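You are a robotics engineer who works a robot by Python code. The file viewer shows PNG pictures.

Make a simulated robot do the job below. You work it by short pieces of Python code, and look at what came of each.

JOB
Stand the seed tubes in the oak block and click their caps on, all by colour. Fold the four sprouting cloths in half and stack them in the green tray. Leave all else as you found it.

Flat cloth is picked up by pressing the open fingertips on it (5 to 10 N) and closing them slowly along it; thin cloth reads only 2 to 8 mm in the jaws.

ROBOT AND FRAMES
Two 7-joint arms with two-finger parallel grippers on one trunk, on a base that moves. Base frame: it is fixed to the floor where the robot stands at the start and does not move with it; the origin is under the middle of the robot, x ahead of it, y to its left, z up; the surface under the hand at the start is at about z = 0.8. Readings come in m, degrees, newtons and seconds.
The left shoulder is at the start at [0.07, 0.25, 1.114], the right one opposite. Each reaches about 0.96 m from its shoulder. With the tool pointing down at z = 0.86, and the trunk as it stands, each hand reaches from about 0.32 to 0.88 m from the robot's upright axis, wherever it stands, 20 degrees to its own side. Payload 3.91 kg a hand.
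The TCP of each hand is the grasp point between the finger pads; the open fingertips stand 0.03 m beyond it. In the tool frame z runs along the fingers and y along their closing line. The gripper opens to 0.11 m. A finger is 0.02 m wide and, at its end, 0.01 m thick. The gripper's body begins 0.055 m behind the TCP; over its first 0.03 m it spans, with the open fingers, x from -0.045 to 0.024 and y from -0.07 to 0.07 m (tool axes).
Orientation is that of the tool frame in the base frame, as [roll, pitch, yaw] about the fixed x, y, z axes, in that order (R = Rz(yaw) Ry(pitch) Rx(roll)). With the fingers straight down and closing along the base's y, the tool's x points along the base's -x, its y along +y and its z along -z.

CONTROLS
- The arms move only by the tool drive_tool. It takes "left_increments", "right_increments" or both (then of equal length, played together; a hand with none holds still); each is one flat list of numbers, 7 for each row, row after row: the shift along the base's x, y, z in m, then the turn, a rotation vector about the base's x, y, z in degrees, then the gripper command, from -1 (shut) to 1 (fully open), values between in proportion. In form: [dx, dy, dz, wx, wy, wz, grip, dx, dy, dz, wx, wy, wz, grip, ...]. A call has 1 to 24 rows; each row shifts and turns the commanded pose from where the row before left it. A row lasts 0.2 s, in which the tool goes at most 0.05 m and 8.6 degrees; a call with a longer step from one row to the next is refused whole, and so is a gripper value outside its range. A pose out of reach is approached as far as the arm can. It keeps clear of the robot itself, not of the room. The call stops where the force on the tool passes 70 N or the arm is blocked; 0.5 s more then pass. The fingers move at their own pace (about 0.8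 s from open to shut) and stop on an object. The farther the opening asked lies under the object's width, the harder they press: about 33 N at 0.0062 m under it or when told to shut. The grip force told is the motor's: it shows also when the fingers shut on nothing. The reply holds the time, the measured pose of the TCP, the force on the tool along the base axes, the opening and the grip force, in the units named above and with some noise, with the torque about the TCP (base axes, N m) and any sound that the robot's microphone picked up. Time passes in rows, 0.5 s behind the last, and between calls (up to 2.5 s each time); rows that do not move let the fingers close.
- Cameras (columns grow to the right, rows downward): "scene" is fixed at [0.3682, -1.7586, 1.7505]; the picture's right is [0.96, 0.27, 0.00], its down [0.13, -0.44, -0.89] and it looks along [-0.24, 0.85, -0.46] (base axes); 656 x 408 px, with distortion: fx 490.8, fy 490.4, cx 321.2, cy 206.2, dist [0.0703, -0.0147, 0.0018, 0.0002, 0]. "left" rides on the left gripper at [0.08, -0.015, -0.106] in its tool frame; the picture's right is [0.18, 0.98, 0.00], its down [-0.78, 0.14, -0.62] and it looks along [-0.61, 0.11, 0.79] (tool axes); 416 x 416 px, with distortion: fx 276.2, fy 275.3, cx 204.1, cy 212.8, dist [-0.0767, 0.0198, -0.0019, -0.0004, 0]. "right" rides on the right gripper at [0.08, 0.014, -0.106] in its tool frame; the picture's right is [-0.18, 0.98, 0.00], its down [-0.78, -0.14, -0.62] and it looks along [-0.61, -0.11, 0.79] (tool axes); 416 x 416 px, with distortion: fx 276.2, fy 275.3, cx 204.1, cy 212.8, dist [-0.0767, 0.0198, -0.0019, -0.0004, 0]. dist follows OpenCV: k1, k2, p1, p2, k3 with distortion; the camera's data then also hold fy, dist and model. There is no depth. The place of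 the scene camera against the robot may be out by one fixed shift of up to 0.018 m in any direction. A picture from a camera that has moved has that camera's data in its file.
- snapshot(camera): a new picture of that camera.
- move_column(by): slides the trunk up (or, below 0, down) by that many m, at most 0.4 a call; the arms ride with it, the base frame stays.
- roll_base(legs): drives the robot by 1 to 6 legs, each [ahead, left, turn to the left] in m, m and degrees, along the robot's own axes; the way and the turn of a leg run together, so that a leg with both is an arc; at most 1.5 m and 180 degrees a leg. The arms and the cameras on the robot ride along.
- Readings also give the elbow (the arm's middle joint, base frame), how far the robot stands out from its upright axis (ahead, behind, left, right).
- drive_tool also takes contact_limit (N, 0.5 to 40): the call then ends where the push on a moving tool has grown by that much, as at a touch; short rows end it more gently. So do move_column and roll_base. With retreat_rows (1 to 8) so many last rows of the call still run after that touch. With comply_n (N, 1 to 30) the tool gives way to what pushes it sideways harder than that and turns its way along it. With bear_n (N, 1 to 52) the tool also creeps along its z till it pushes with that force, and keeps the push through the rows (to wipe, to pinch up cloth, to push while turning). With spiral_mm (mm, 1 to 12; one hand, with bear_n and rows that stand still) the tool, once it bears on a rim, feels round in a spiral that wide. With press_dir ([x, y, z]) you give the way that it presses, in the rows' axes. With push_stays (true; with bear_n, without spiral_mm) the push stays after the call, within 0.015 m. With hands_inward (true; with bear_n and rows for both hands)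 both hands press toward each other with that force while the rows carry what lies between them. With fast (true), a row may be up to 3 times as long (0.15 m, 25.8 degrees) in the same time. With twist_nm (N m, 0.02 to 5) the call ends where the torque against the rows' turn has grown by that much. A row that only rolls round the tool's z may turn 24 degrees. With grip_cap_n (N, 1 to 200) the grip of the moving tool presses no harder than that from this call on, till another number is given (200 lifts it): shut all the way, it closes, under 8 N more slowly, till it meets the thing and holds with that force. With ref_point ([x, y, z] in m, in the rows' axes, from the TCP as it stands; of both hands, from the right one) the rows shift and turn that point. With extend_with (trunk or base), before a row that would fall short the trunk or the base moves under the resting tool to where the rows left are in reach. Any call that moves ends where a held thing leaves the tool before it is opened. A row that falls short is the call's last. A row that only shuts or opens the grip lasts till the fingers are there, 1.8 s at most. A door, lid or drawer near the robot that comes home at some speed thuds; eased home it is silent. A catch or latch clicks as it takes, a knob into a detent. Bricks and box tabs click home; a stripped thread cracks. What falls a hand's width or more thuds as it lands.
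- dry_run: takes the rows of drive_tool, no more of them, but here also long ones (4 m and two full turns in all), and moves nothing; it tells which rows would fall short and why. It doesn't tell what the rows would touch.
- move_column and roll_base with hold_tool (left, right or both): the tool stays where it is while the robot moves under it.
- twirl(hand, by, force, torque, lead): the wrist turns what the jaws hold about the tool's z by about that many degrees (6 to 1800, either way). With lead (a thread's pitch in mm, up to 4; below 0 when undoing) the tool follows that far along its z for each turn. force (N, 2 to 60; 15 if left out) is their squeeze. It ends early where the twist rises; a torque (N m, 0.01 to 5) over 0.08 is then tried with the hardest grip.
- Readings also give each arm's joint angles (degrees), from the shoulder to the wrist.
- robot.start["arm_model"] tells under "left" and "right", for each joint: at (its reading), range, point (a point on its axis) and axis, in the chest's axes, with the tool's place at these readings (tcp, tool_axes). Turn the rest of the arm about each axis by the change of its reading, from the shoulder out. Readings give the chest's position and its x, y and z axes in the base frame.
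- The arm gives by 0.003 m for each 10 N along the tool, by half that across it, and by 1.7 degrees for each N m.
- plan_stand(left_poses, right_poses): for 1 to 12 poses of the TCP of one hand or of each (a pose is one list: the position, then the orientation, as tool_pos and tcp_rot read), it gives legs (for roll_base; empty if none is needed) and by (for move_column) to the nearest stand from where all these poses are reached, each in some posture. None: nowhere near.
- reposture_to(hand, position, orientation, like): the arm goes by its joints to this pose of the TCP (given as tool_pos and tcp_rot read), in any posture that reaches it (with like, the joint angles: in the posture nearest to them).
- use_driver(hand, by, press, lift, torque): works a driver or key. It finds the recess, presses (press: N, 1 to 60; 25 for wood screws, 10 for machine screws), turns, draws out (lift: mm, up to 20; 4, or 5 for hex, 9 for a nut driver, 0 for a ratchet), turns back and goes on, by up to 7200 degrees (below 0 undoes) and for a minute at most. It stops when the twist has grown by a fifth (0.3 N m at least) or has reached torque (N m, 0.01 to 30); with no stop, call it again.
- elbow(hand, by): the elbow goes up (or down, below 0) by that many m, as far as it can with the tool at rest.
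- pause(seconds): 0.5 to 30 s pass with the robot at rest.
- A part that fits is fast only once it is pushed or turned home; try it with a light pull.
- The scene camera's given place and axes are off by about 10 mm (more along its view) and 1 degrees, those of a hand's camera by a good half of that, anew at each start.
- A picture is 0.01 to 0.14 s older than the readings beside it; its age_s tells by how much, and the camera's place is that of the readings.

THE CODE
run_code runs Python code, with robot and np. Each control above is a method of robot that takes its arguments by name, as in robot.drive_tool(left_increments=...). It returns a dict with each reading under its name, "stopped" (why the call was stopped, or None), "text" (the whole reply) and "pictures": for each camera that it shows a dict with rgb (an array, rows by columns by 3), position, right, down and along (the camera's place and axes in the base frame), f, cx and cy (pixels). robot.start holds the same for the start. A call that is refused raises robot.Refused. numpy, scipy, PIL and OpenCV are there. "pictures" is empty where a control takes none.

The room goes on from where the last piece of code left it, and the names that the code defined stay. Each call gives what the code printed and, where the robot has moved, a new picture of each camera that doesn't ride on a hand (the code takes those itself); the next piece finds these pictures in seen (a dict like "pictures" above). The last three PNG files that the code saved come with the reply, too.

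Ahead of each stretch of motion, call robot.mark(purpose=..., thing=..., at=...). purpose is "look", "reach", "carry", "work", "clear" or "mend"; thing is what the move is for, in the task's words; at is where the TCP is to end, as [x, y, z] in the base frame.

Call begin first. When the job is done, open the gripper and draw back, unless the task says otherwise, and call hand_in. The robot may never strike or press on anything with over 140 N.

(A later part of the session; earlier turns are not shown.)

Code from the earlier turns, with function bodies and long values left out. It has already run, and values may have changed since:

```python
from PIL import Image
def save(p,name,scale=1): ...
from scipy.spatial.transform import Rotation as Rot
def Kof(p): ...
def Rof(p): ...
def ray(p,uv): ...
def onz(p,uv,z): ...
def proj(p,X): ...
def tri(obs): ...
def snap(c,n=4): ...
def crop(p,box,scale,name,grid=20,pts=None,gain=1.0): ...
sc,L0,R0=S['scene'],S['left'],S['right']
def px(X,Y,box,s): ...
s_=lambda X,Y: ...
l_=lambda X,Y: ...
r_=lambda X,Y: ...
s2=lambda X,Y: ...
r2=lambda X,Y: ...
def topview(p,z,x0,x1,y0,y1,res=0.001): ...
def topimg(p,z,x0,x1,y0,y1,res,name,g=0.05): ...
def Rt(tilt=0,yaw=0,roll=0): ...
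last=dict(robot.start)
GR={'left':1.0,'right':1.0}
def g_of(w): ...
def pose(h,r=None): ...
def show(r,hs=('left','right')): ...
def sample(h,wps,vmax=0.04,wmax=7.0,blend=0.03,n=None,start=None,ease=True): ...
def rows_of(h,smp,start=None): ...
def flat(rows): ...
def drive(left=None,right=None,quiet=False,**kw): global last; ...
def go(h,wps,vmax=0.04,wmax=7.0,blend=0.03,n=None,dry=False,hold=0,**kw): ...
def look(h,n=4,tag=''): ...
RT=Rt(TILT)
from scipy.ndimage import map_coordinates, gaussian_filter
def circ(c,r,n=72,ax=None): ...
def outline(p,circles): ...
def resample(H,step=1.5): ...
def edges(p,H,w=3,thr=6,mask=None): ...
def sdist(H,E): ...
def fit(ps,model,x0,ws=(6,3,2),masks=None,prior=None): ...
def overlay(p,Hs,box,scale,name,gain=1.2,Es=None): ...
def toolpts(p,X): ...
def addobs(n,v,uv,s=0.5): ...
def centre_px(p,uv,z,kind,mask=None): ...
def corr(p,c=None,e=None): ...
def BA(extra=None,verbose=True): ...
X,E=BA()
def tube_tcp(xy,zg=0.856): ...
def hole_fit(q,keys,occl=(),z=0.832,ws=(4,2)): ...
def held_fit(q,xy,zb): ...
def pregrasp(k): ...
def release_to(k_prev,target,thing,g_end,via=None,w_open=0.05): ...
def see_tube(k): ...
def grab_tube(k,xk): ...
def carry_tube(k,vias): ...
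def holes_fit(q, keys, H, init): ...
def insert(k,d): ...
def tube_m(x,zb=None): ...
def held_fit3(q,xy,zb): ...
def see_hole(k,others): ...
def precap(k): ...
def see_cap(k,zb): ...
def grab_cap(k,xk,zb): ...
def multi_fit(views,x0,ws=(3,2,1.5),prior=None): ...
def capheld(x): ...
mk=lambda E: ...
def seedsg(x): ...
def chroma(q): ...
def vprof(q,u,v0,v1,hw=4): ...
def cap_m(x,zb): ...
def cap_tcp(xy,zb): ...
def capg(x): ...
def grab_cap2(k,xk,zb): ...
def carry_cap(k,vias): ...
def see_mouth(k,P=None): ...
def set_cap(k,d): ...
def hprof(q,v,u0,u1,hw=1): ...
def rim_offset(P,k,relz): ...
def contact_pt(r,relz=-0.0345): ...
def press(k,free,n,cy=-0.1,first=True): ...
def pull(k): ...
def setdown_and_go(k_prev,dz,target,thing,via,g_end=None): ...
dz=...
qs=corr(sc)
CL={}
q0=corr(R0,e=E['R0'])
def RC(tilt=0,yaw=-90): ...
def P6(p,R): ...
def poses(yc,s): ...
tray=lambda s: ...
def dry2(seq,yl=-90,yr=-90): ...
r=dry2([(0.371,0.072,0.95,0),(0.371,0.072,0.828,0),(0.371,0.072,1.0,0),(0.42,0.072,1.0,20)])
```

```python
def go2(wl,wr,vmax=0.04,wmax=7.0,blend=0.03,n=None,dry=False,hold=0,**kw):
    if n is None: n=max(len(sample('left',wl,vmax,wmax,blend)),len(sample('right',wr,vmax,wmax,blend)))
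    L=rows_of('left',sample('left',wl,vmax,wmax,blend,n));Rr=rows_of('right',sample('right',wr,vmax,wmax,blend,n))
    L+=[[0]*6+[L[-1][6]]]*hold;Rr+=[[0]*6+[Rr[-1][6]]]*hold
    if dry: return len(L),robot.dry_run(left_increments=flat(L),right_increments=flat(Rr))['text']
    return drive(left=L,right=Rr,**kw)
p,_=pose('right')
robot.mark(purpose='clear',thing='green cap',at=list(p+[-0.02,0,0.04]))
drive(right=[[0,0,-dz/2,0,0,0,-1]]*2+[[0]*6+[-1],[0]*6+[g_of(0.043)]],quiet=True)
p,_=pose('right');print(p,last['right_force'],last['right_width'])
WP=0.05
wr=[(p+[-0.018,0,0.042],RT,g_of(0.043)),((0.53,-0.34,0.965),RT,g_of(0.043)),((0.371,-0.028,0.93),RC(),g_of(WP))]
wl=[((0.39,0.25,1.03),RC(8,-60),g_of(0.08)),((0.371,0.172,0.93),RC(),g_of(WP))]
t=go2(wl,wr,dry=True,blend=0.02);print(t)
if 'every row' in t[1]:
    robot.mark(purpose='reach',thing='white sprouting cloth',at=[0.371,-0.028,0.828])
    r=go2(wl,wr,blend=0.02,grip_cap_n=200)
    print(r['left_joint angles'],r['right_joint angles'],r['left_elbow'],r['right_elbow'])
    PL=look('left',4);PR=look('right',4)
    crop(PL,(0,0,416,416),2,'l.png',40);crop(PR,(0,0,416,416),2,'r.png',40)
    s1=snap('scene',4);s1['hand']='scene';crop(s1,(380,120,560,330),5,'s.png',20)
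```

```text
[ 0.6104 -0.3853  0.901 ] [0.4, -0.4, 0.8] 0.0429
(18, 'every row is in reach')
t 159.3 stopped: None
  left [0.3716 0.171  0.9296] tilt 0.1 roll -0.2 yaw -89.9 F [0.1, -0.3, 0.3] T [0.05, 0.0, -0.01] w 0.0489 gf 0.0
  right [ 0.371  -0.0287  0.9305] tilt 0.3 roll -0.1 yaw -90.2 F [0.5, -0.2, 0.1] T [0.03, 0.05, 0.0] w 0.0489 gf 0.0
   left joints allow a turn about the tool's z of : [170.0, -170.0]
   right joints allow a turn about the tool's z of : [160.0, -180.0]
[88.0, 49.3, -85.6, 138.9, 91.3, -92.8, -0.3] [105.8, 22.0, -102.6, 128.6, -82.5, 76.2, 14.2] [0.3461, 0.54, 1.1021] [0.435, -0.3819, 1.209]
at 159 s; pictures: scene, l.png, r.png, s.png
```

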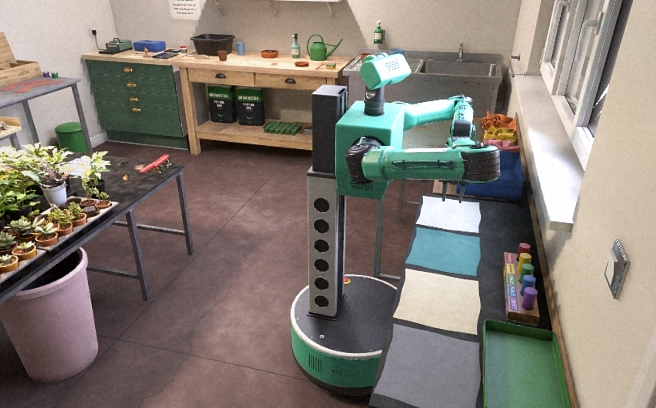

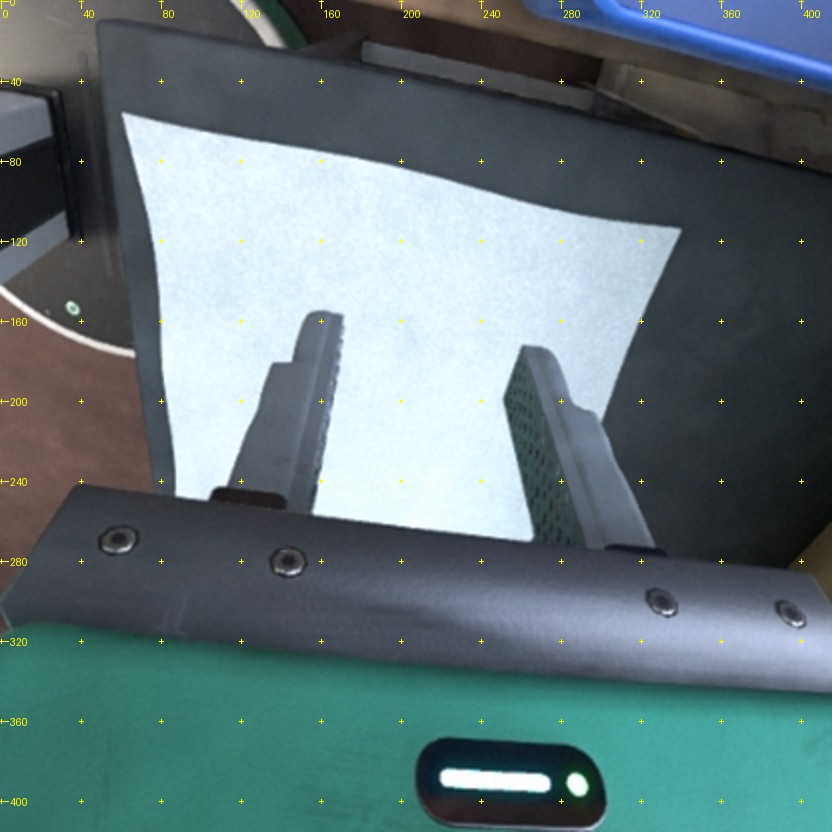

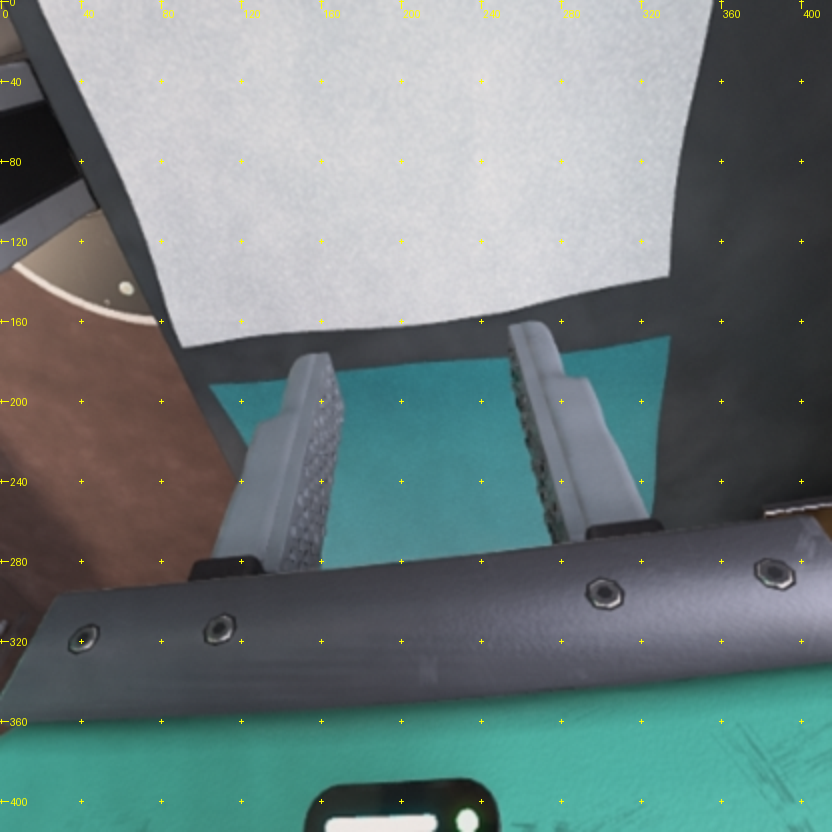

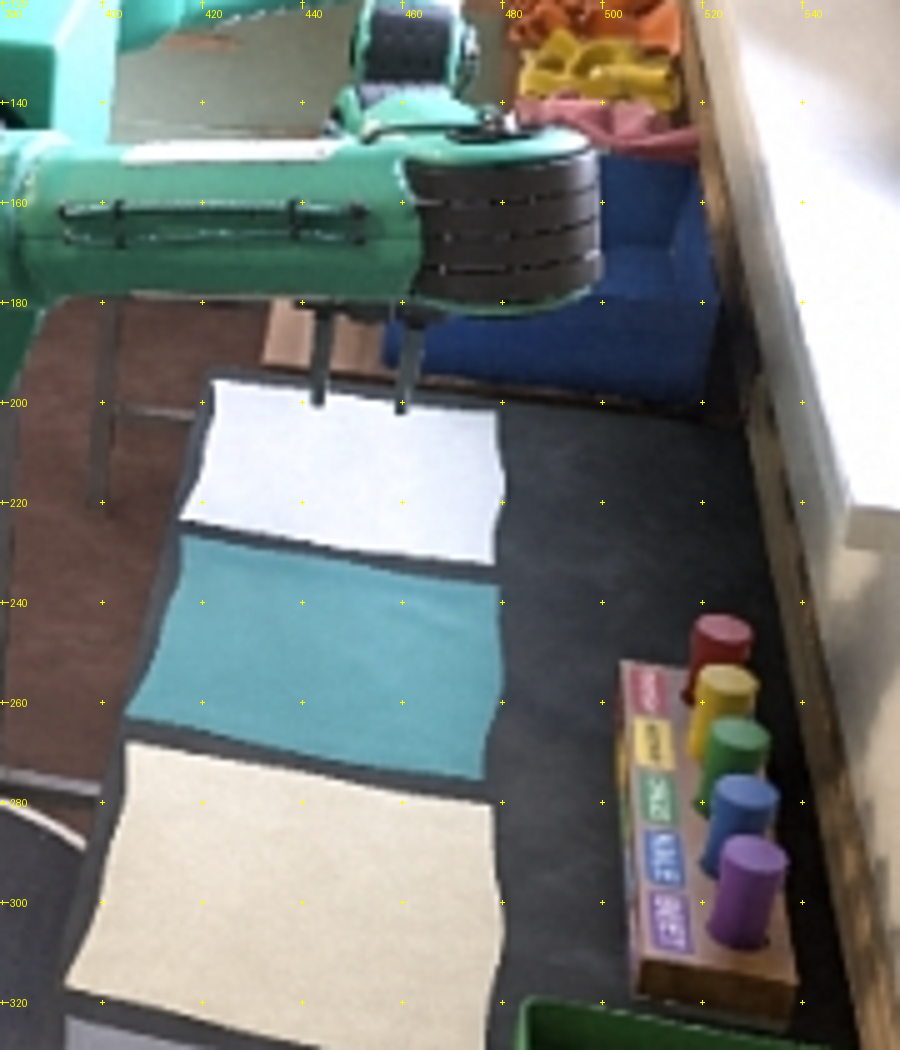

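```python
from scipy.ndimage import gaussian_filter1d
def edge_on(q,a,b,z=0.799):
    t=np.linspace(0,1,int(np.linalg.norm(np.array(b)-a)/0.00025));Pn=np.array(a)[None]*(1-t[:,None])+np.array(b)[None]*t[:,None]
    U=proj(q,np.c_[Pn,np.full(len(t),z)]);im=q['rgb'].astype(float)
    if U.min()<0 or U.max()>im.shape[1]-1: return np.array([np.nan,np.nan])
    V=np.stack([map_coordinates(im[...,k],[U[:,1],U[:,0]],order=1) for k in range(3)],1)
    g=np.linalg.norm(gaussian_filter1d(V,3,axis=0,order=1,mode='nearest'),axis=1);return Pn[g.argmax()]
def cloth_edges(P,ypin,s,xn=0.256,xf=0.488):
    q=corr(P);mid=[]
    for y in (ypin-0.02*s,ypin,ypin+0.012*s):
        n=edge_on(q,(xn-0.0085,y),(xn+0.015,y))[0];f=edge_on(q,(xf-0.015,y),(xf+0.012,y))[0];mid.append((n+f)/2);print('  y %.3f near %.4f far %.4f mid %.4f width %.4f'%(y,n,f,(n+f)/2,f-n))
    xm=np.nanmean(mid);e=edge_on(q,(xm,ypin+s*0.012),(xm,ypin+s*0.046))[1];print('  end',e)
    return xm,e
print(cloth_edges(PL,0.172,1));print(cloth_edges(PR,-0.028,-1))
a=topimg(corr(PL),0.799,0.2,0.55,-0.1,0.28,0.0006,None);b=topimg(corr(PR),0.799,0.2,0.55,-0.2,0.18,0.0006,None)
im=Image.new('RGB',(a.width+b.width,a.height));im.paste(a,(0,0));im.paste(b,(a.width,0));im.save('t.png')
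```

```text
y 0.152 near 0.2558 far 0.4821 mid 0.3690 width 0.2262
  y 0.172 near 0.2528 far 0.4816 mid 0.3672 width 0.2288
  y 0.184 near 0.2505 far 0.4813 mid 0.3659 width 0.2308
  end 0.19719402985074624
(np.float64(0.36736134559340766), np.float64(0.19719402985074624))
  y -0.008 near 0.2546 far 0.4796 mid 0.3671 width 0.2250
  y -0.028 near 0.2515 far 0.4786 mid 0.3650 width 0.2270
  y -0.040 near 0.2493 far 0.4788 mid 0.3640 width 0.2295
  end -0.06892537313432837
(np.float64(0.3653838307707768), np.float64(-0.06892537313432837))
at 159 s; pictures: t.png
```

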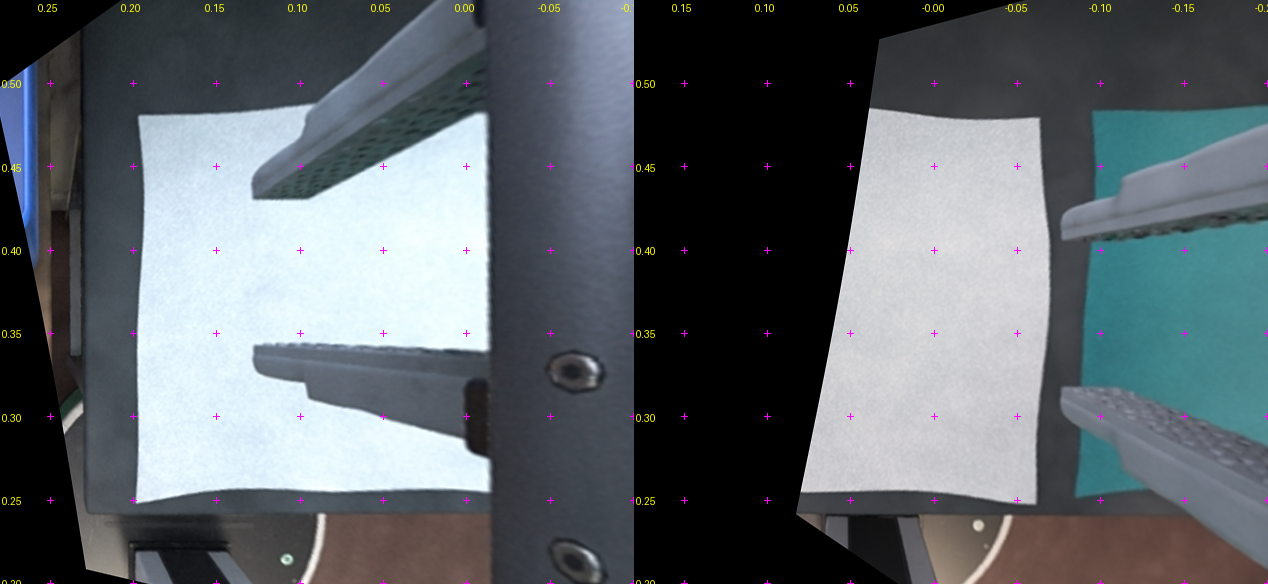

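```python
tl=np.array([0.3675,0.165,0.834]);tr=np.array([0.3655,-0.036,0.834])
robot.mark(purpose='reach',thing='white sprouting cloth',at=[0.3655,-0.036,0.828])
r=go2([(tl+[0,0,0.03],RC()),(tl,RC())],[(tr+[0,0,0.03],RC()),(tr,RC())],vmax=0.025)
still=lambda h,n:[[0]*6+[GR[h]]]*n
r=drive(left=still('left',5),right=still('right',5),bear_n=7)
PL=look('left',2);PR=look('right',2)
def pair(name='t.png',box=(0,0,416,300),s=2,gain=1.0):
    a=crop(PL,box,s,name,40,gain=gain);b=crop(PR,box,s,name,40,gain=gain)
    im=Image.new('RGB',(a.width+b.width,a.height));im.paste(a,(0,0));im.paste(b,(a.width,0));im.save(name)
pair()
```

```text
t 160.9 stopped: None
  left [0.3672 0.1656 0.8337] tilt -0.1 roll 0.1 yaw -89.8 F [-0.1, -0.1, 0.3] T [0.02, -0.01, 0.0] w 0.0489 gf 0.2
  right [ 0.3663 -0.0359  0.8335] tilt -0.1 roll -0.2 yaw -89.7 F [0.5, -0.3, 0.2] T [0.04, 0.06, 0.0] w 0.0489 gf 0.2
   left joints allow a turn about the tool's z of : [170.0, -180.0]
   right joints allow a turn about the tool's z of : [160.0, -190.0]
t 162.1 stopped: None
  left [0.3673 0.1652 0.8307] tilt -0.1 roll -0.1 yaw -89.8 F [0.7, -0.2, 8.0] T [0.09, 0.14, 0.01] w 0.0489 gf 0.0
  right [ 0.3664 -0.0361  0.8299] tilt -0.1 roll -0.4 yaw -89.7 F [0.8, -0.8, 7.6] T [-0.09, 0.17, 0.01] w 0.0486 gf 0.0
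   left_mean force : [0.32, -0.17, 4.37]
   right_mean force : [1.05, -0.57, 4.34]
   left joints allow a turn about the tool's z of : [170.0, -180.0]
   right joints allow a turn about the tool's z of : [160.0, -190.0]
at 162 s; pictures: scene, t.png
```

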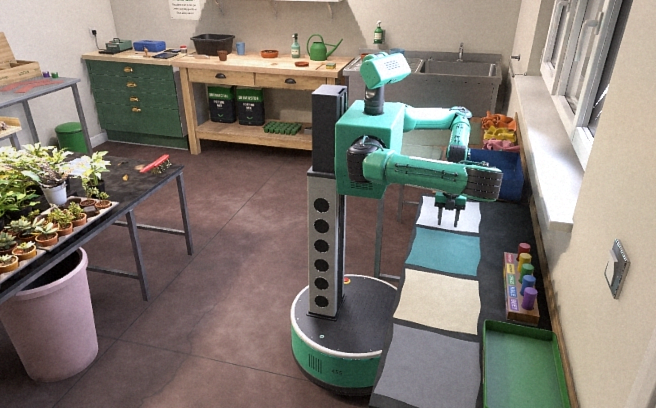

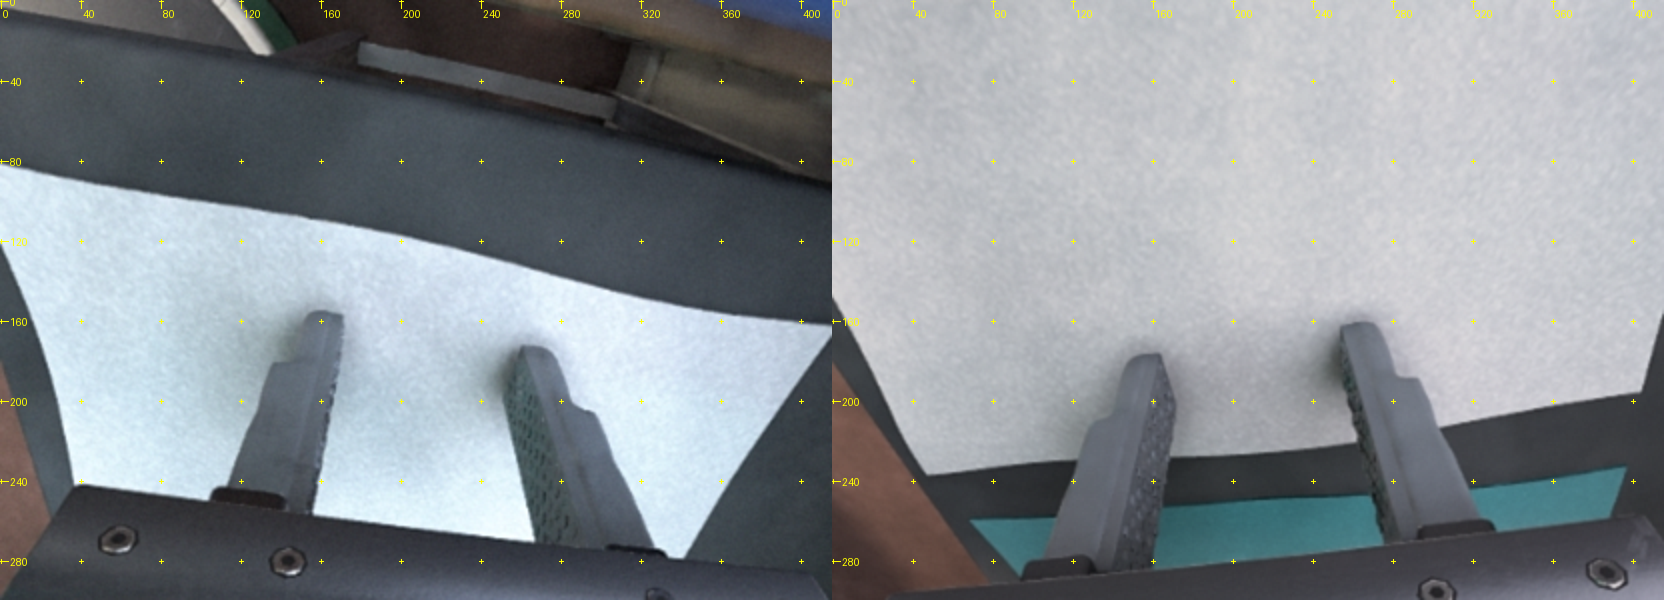

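```python
robot.mark(purpose='work',thing='white sprouting cloth',at=[0.3655,-0.036,0.83])
ws=[0.05,0.044,0.038,0.032,0.026,0.02,0.014,0.007,0,0]
rows=[[0,0,0,0,0.25 if i==0 else 0,0,g_of(w)] for i,w in enumerate(ws)]
r=drive(left=rows,right=rows,bear_n=7)
PL=look('left',2);PR=look('right',2);pair(gain=0.7)
s1=snap('scene',3);s1['hand']='scene';crop(s1,(400,170,500,250),8,'s.png',20,gain=0.6)
```

```text
t 166.1 stopped: None
  left [0.3669 0.1653 0.8307] tilt 0.1 roll -0.2 yaw -90.3 F [-0.1, -0.6, 7.2] T [0.06, -0.03, -0.01] w 0.0021 gf 32.7
  right [ 0.3655 -0.0356  0.83  ] tilt -0.2 roll -0.1 yaw -89.9 F [0.0, 1.7, 6.5] T [0.06, 0.05, 0.06] w 0.0023 gf 33.3
   left_mean force : [-0.98, -0.72, 6.9]
   right_mean force : [-1.16, 0.4, 6.78]
   left joints allow a turn about the tool's z of : [170.0, -180.0]
   right joints allow a turn about the tool's z of : [160.0, -190.0]
at 166 s; pictures: scene, t.png, s.png
```

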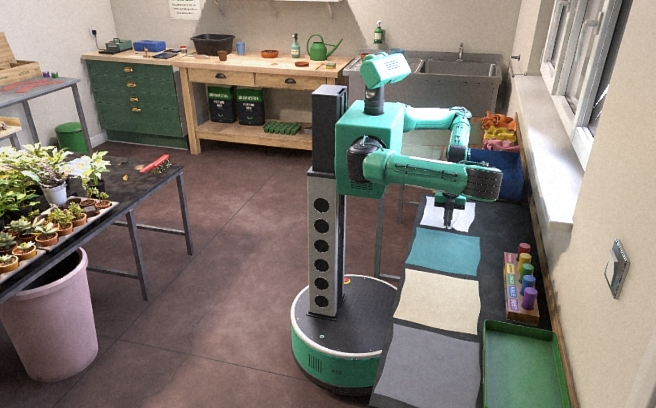

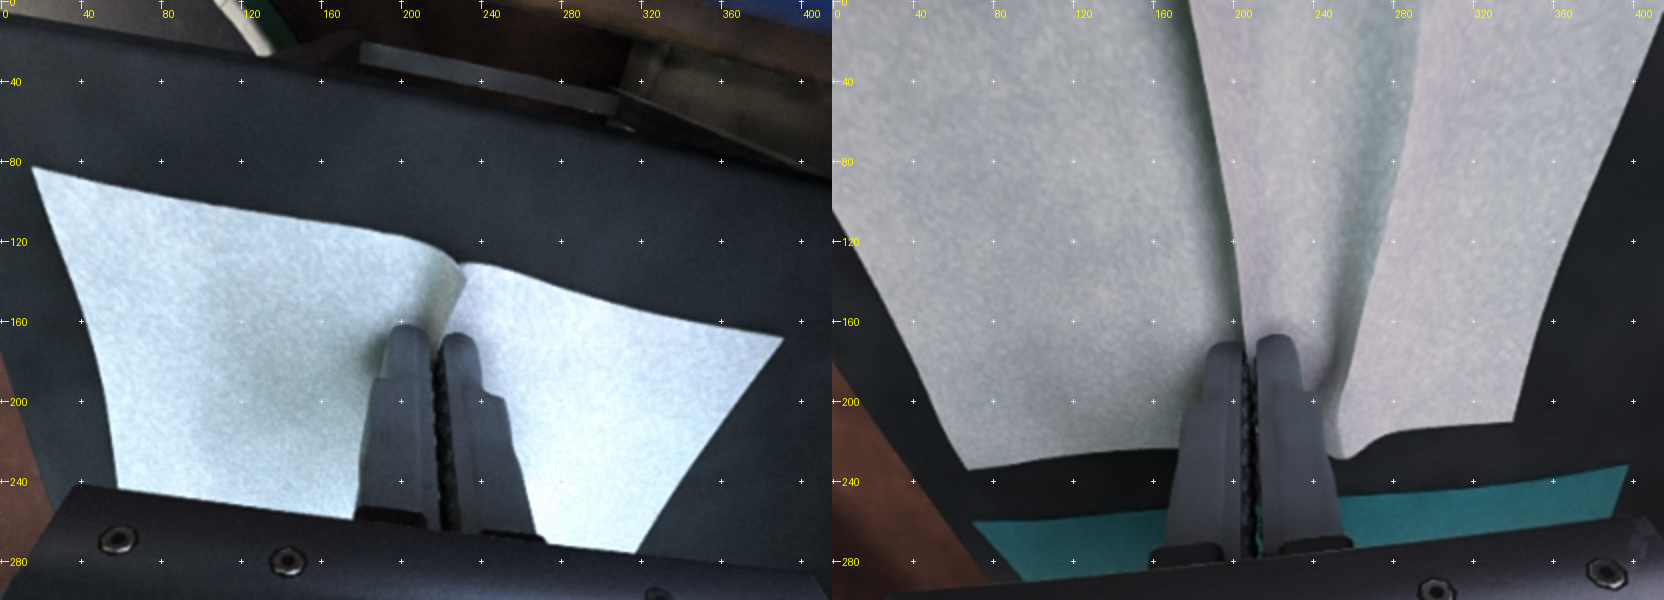

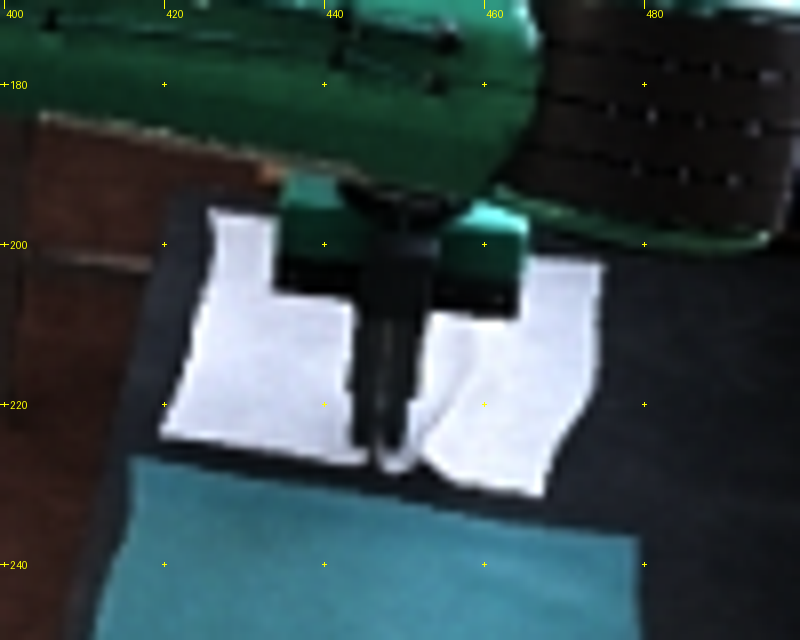

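```python
def tops(x0,x1,yl,yr,z=0.80,res=0.0005,gain=1.0,name='t.png'):
    ims=[]
    for P,(y0,y1) in ((PL,yl),(PR,yr)):
        q=corr(P)
        if gain!=1: q['rgb']=(255*(q['rgb']/255.)**(1/gain)).astype(np.uint8)
        ims.append(topimg(q,z,x0,x1,y0,y1,res,None,g=0.025))
    im=Image.new('RGB',(ims[0].width+ims[1].width,ims[0].height));im.paste(ims[0],(0,0));im.paste(ims[1],(ims[0].width,0));im.save(name)
tops(0.22,0.51,(0.02,0.25),(-0.11,0.12),res=0.0004,gain=0.6)
crop(PR,(140,60,320,260),5,'r.png',20,gain=0.5)
```

```text
at 166 s; pictures: t.png, r.png
```

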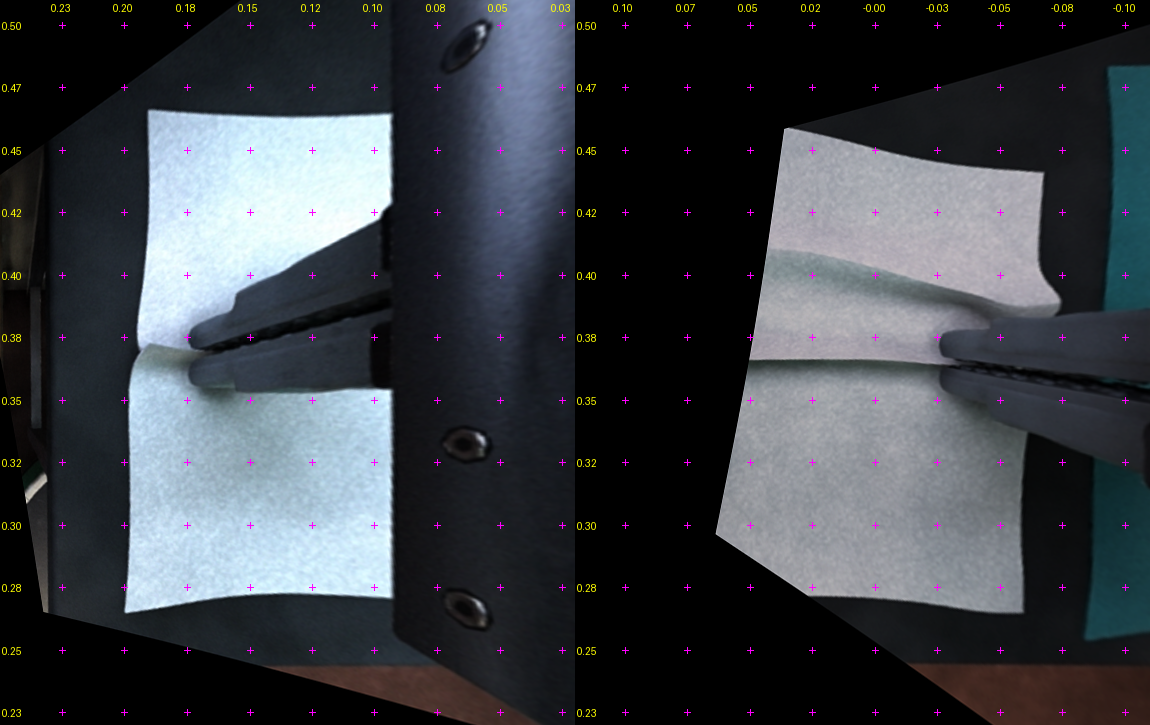

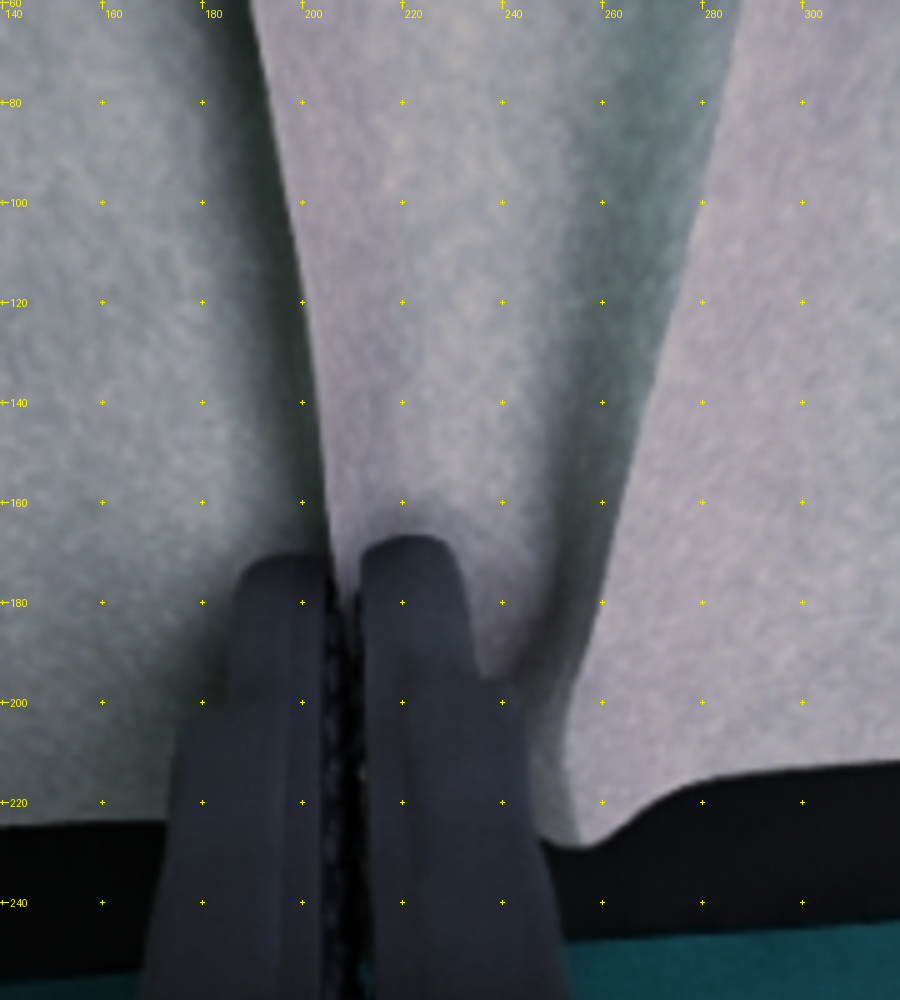

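```python
pl,_=pose('left');pr,_=pose('right')
robot.mark(purpose='work',thing='white sprouting cloth',at=[pr[0],pr[1],0.985])
r=go2([((pl[0],pl[1],0.985),RC())],[((pr[0],pr[1],0.985),RC())],vmax=0.018)
PL=look('left',2);PR=look('right',2);pair(gain=0.8)
s1=snap('scene',3);s1['hand']='scene';crop(s1,(400,140,510,250),8,'s.png',20,gain=0.8)
```

```text
t 168.8 stopped: None
  left [0.3667 0.1648 0.983 ] tilt 0.3 roll 0.1 yaw -89.8 F [0.1, -2.5, 0.0] T [-0.07, 0.02, -0.01] w 0.0021 gf 32.9
  right [ 0.3659 -0.0362  0.9815] tilt -0.2 roll -0.2 yaw -90.1 F [0.4, 2.3, -0.1] T [0.12, 0.06, 0.03] w 0.0023 gf 32.8
   left joints allow a turn about the tool's z of : [170.0, -170.0]
   right joints allow a turn about the tool's z of : [230.0, -180.0]
at 170 s; pictures: scene, t.png, s.png
```

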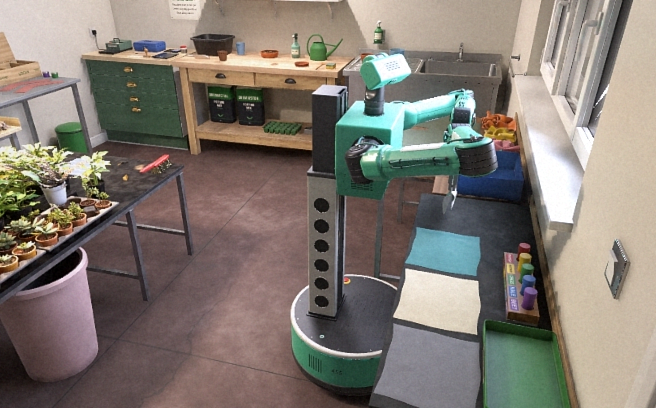

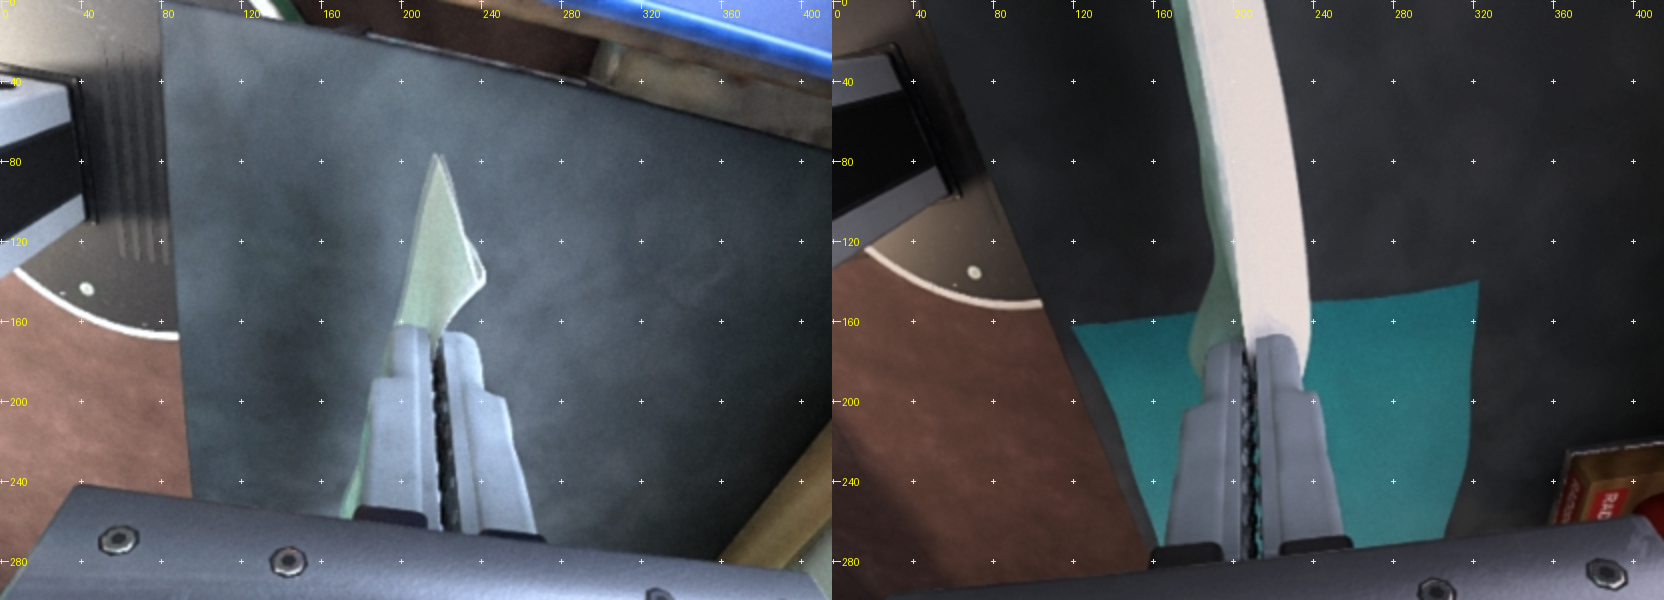

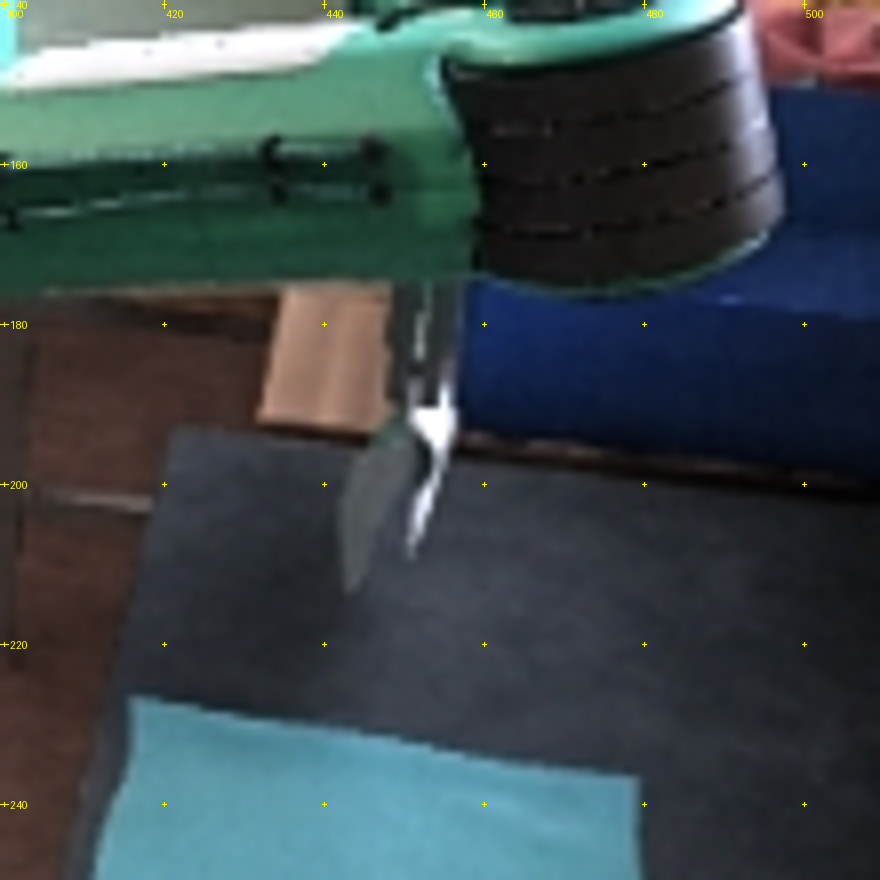

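```python
s1=snap('scene',8);s1['hand']='scene';qs=corr(s1)
def ony(q,uv,y):
    d_=ray(q,uv)[0];return q['position']+d_*(y-q['position'][1])/d_[1]
for uv in [(443.3,213.3),(450.7,209),(453.3,196),(456,191),(451.5,190.5)]: print(uv,ony(qs,uv,-0.066))
print(proj(qs,[[0.3659,-0.0462,0.9515],[0.3659,-0.066,0.85],[0.3659,0.197,0.85]]))
crop(s1,(430,175,470,220),20,'s.png',10,gain=1.0)
PL=look('left',6);PR=look('right',6);pair(box=(140,0,300,280),s=4,gain=0.8)
print(ony(corr(PL),(217,76),0.197),ony(corr(PL),(220,77),0.197),ony(corr(PL),(242,137),0.197))
```

```text
(443.3, 213.3) [ 0.3527 -0.066   0.8628]
(450.7, 209) [ 0.377  -0.066   0.8848]
(453.3, 196) [ 0.3798 -0.066   0.9394]
(456, 191) [ 0.3868 -0.066   0.9608]
(451.5, 190.5) [ 0.3709 -0.066   0.9607]
[[450.0967 190.3343]
 [446.5295 216.7753]
 [450.601  187.8593]]
[0.3667 0.197  0.8439] [0.3691 0.197  0.8453] [0.3739 0.197  0.9649]
at 170 s; pictures: s.png, t.png
```

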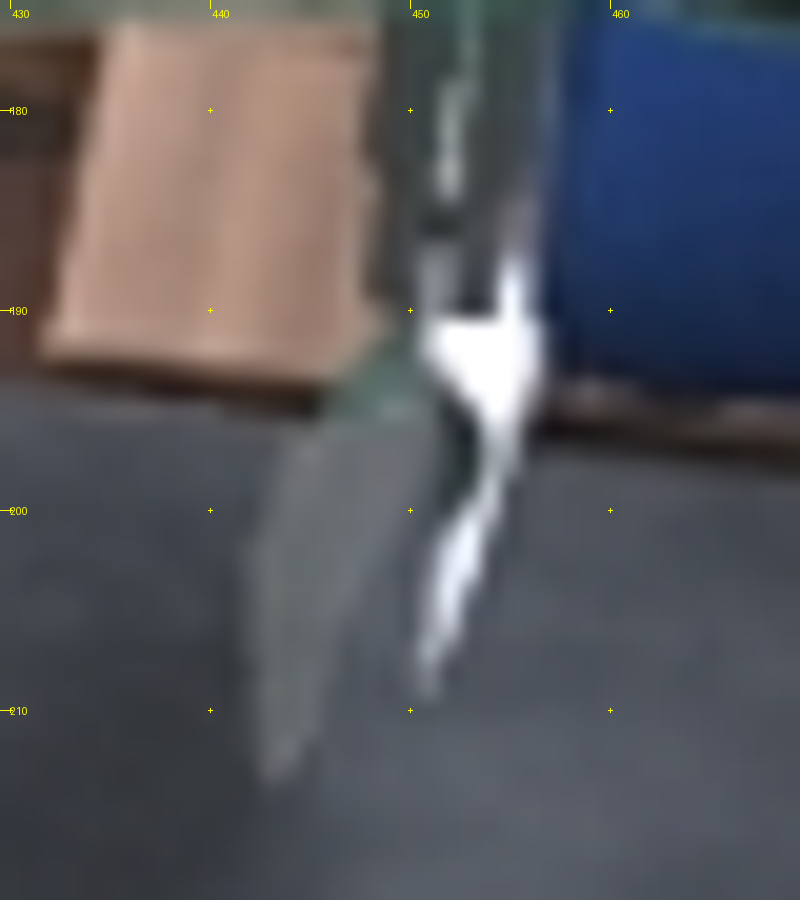

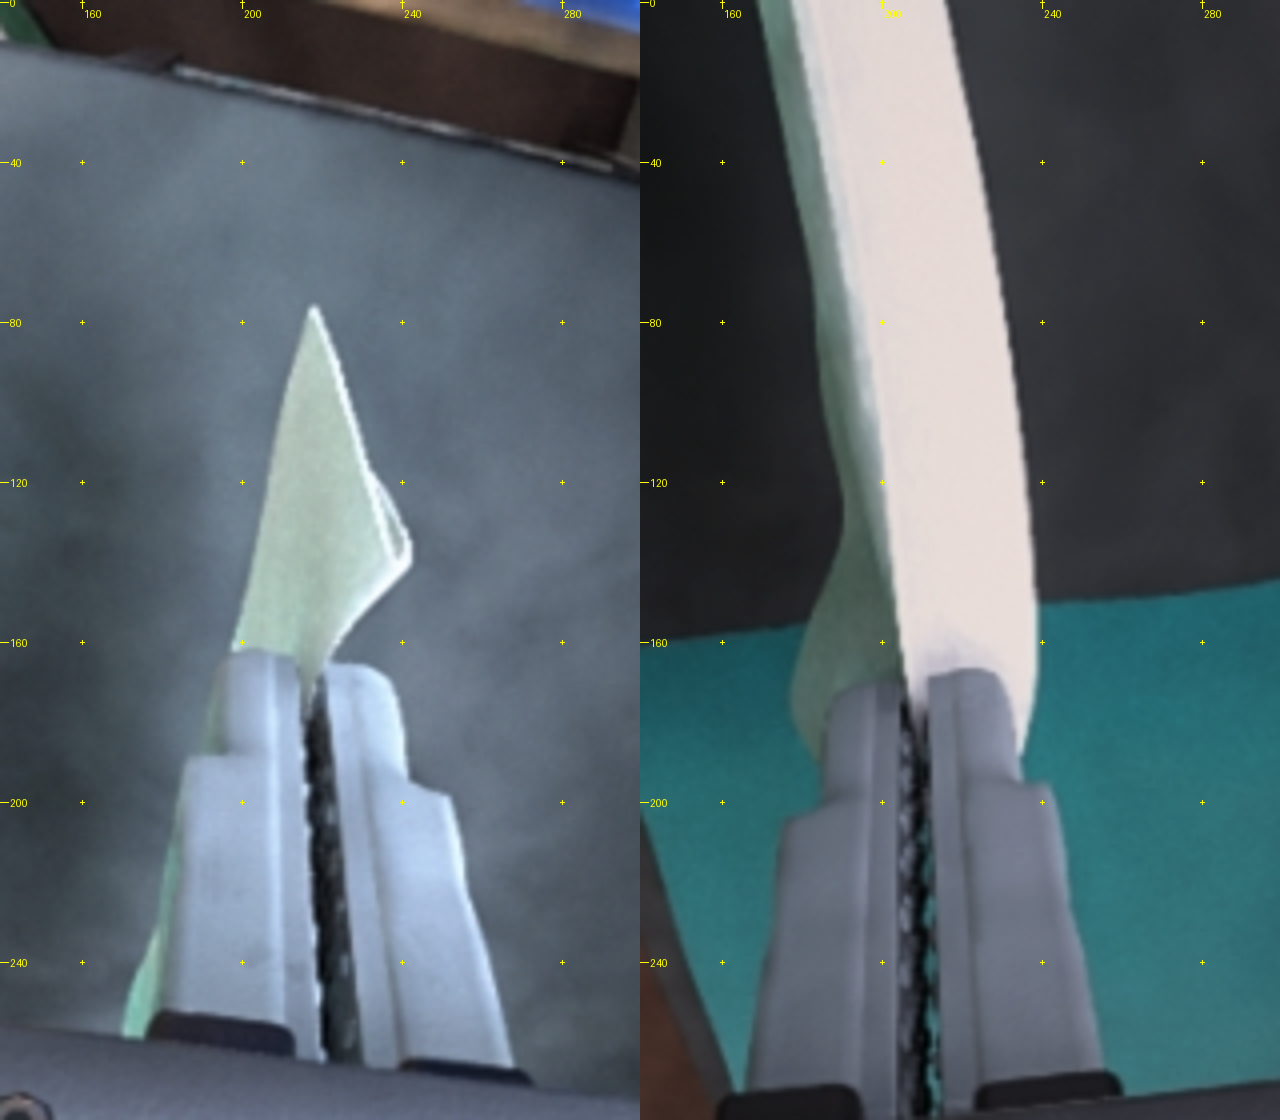

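```python
robot.mark(purpose='carry',thing='white sprouting cloth',at=[0.535,-0.852,0.84])
r=robot.roll_base(legs=[[-0.08,-0.5,0]]);last=r;show(r);print(r['robot x, y, heading'],r['chest position'],r['left_elbow'],r['right_elbow'])
PL=look('left',3);PR=look('right',3);pair()
s1=snap('scene',6);s1['hand']='scene';crop(s1,(360,180,600,408),4,'s.png',20,gain=1.0)
```

```text
t 173.7 stopped: None
  left [ 0.2899 -0.3354  0.9823] tilt 0.3 roll 0.1 yaw -89.1 F [-0.2, -2.8, 0.0] T [-0.07, -0.02, -0.02] w 0.0021 gf 33.1
  right [ 0.2909 -0.5365  0.9816] tilt -0.3 roll -0.2 yaw -89.3 F [0.4, 2.4, 0.1] T [0.14, 0.07, 0.02] w 0.0023 gf 32.6
[-0.072, -0.5044, 0.5] [-0.0716, -0.5048, 1.11] [0.27, 0.0328, 1.131] [0.35, -0.8979, 1.235]
at 175 s; pictures: scene, t.png, s.png
```

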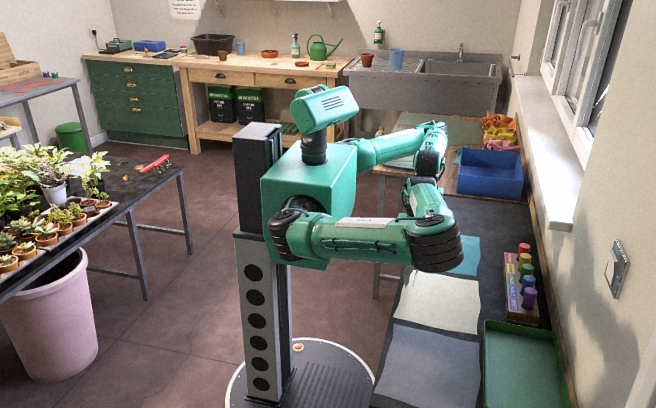

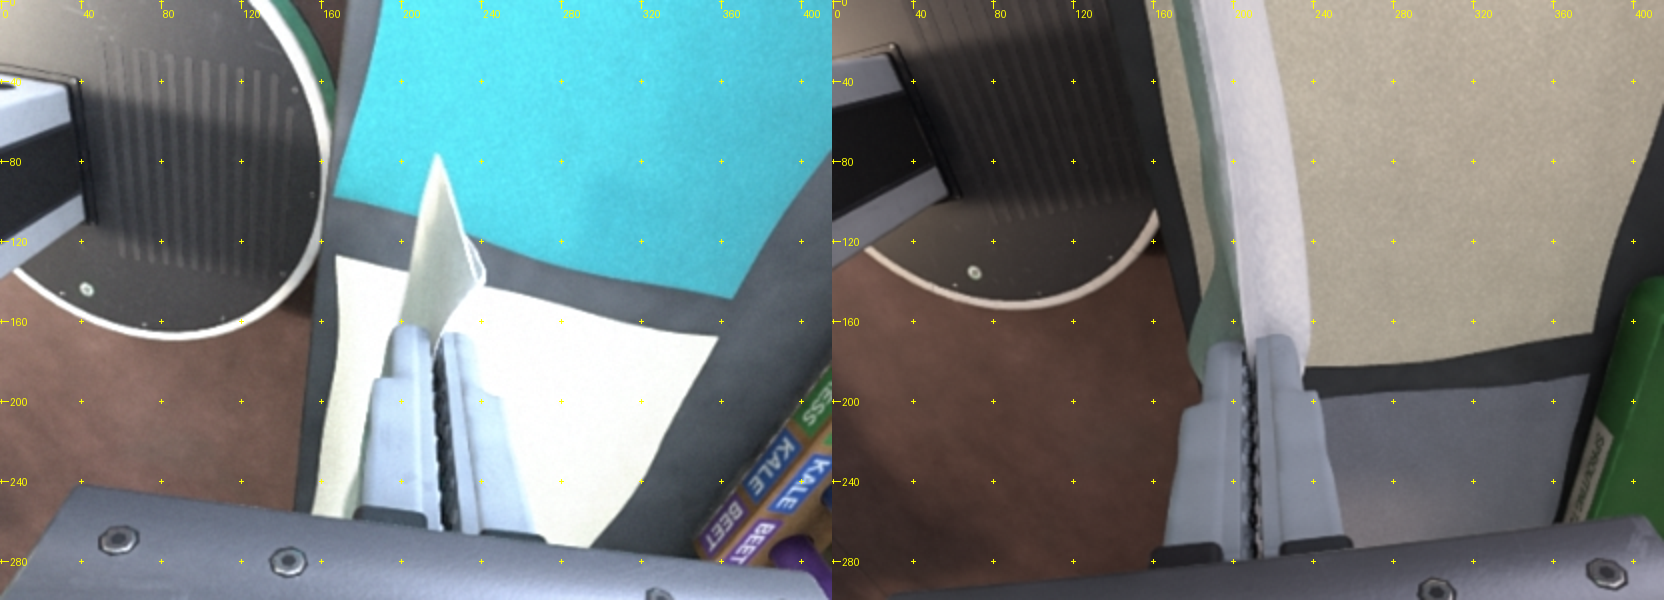

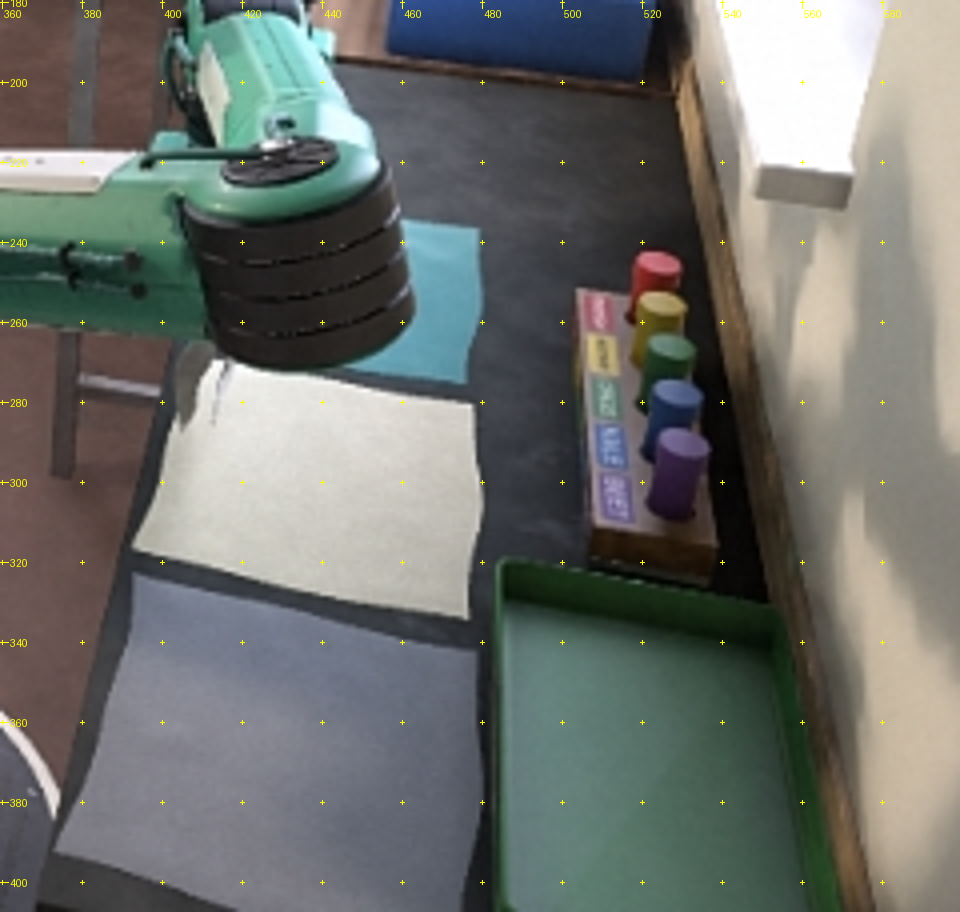

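```python
print('cream by left',onz(corr(PL),[(167.5,127),(358.5,168.5)],0.799)[:,:2].ravel(),'right',onz(corr(PR),[(380.5,166)],0.799)[:2],'was',CL['cream'][:,:2].ravel())
def tip2tcp(x,y,z,t): return np.array([x,y,z])-0.03*RC(t).apply([0,0,1.])
SP=0.0995
def both(seq):
    wl=[(tip2tcp(x,y+SP,z,t),RC(t),g) for x,y,z,t,g in seq];wr=[(tip2tcp(x,y-SP,z,t),RC(t),g) for x,y,z,t,g in seq];return wl,wr
YT=-0.752
seq=[(0.47,-0.70,0.965,15,-1),(0.58,YT,0.962,27,-1),(0.645,YT,0.945,30,-1)]
wl,wr=both(seq)
t=go2(wl,wr,vmax=0.035,blend=0.05,dry=True);print(t)
if 'every row' in t[1]:
    r=go2(wl,wr,vmax=0.035,blend=0.05)
    print(r['left_elbow'],r['right_elbow'],r['left_joint angles'],r['right_joint angles'])
    PL=look('left',3);PR=look('right',3);pair(gain=1.1)
    s1=snap('scene',6);s1['hand']='scene';crop(s1,(440,220,600,408),5,'s.png',20,gain=1.1)
```

```text
cream by left [ 0.2528 -0.3719  0.4841 -0.3754] right [ 0.4815 -0.6368] was [ 0.2545 -0.3699  0.4881 -0.3729  0.4861 -0.6312  0.2535 -0.6251]
(16, 'every row is in reach')
t 178.5 stopped: None
  left [ 0.6292 -0.6556  0.9711] tilt 0.2 roll 29.9 yaw -90.1 F [-0.2, -3.8, 0.4] T [-0.11, 0.06, -0.05] w 0.0021 gf 32.8
  right [ 0.6292 -0.8536  0.9695] tilt -0.2 roll 29.8 yaw -90.0 F [0.2, 3.6, 1.3] T [0.16, 0.15, 0.08] w 0.0023 gf 33.5
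   left joints allow a turn about the tool's z of : [150.0, -210.0]
   right joints allow a turn about the tool's z of : [220.0, -130.0]
[0.386, -0.3101, 1.147] [0.2341, -1.0728, 1.1619] [95.8, -6.0, -93.7, 65.4, 68.3, -78.6, -16.5] [104.3, 56.4, -105.1, 96.8, -103.5, 63.5, -44.5]
at 180 s; pictures: scene, t.png, s.png
```

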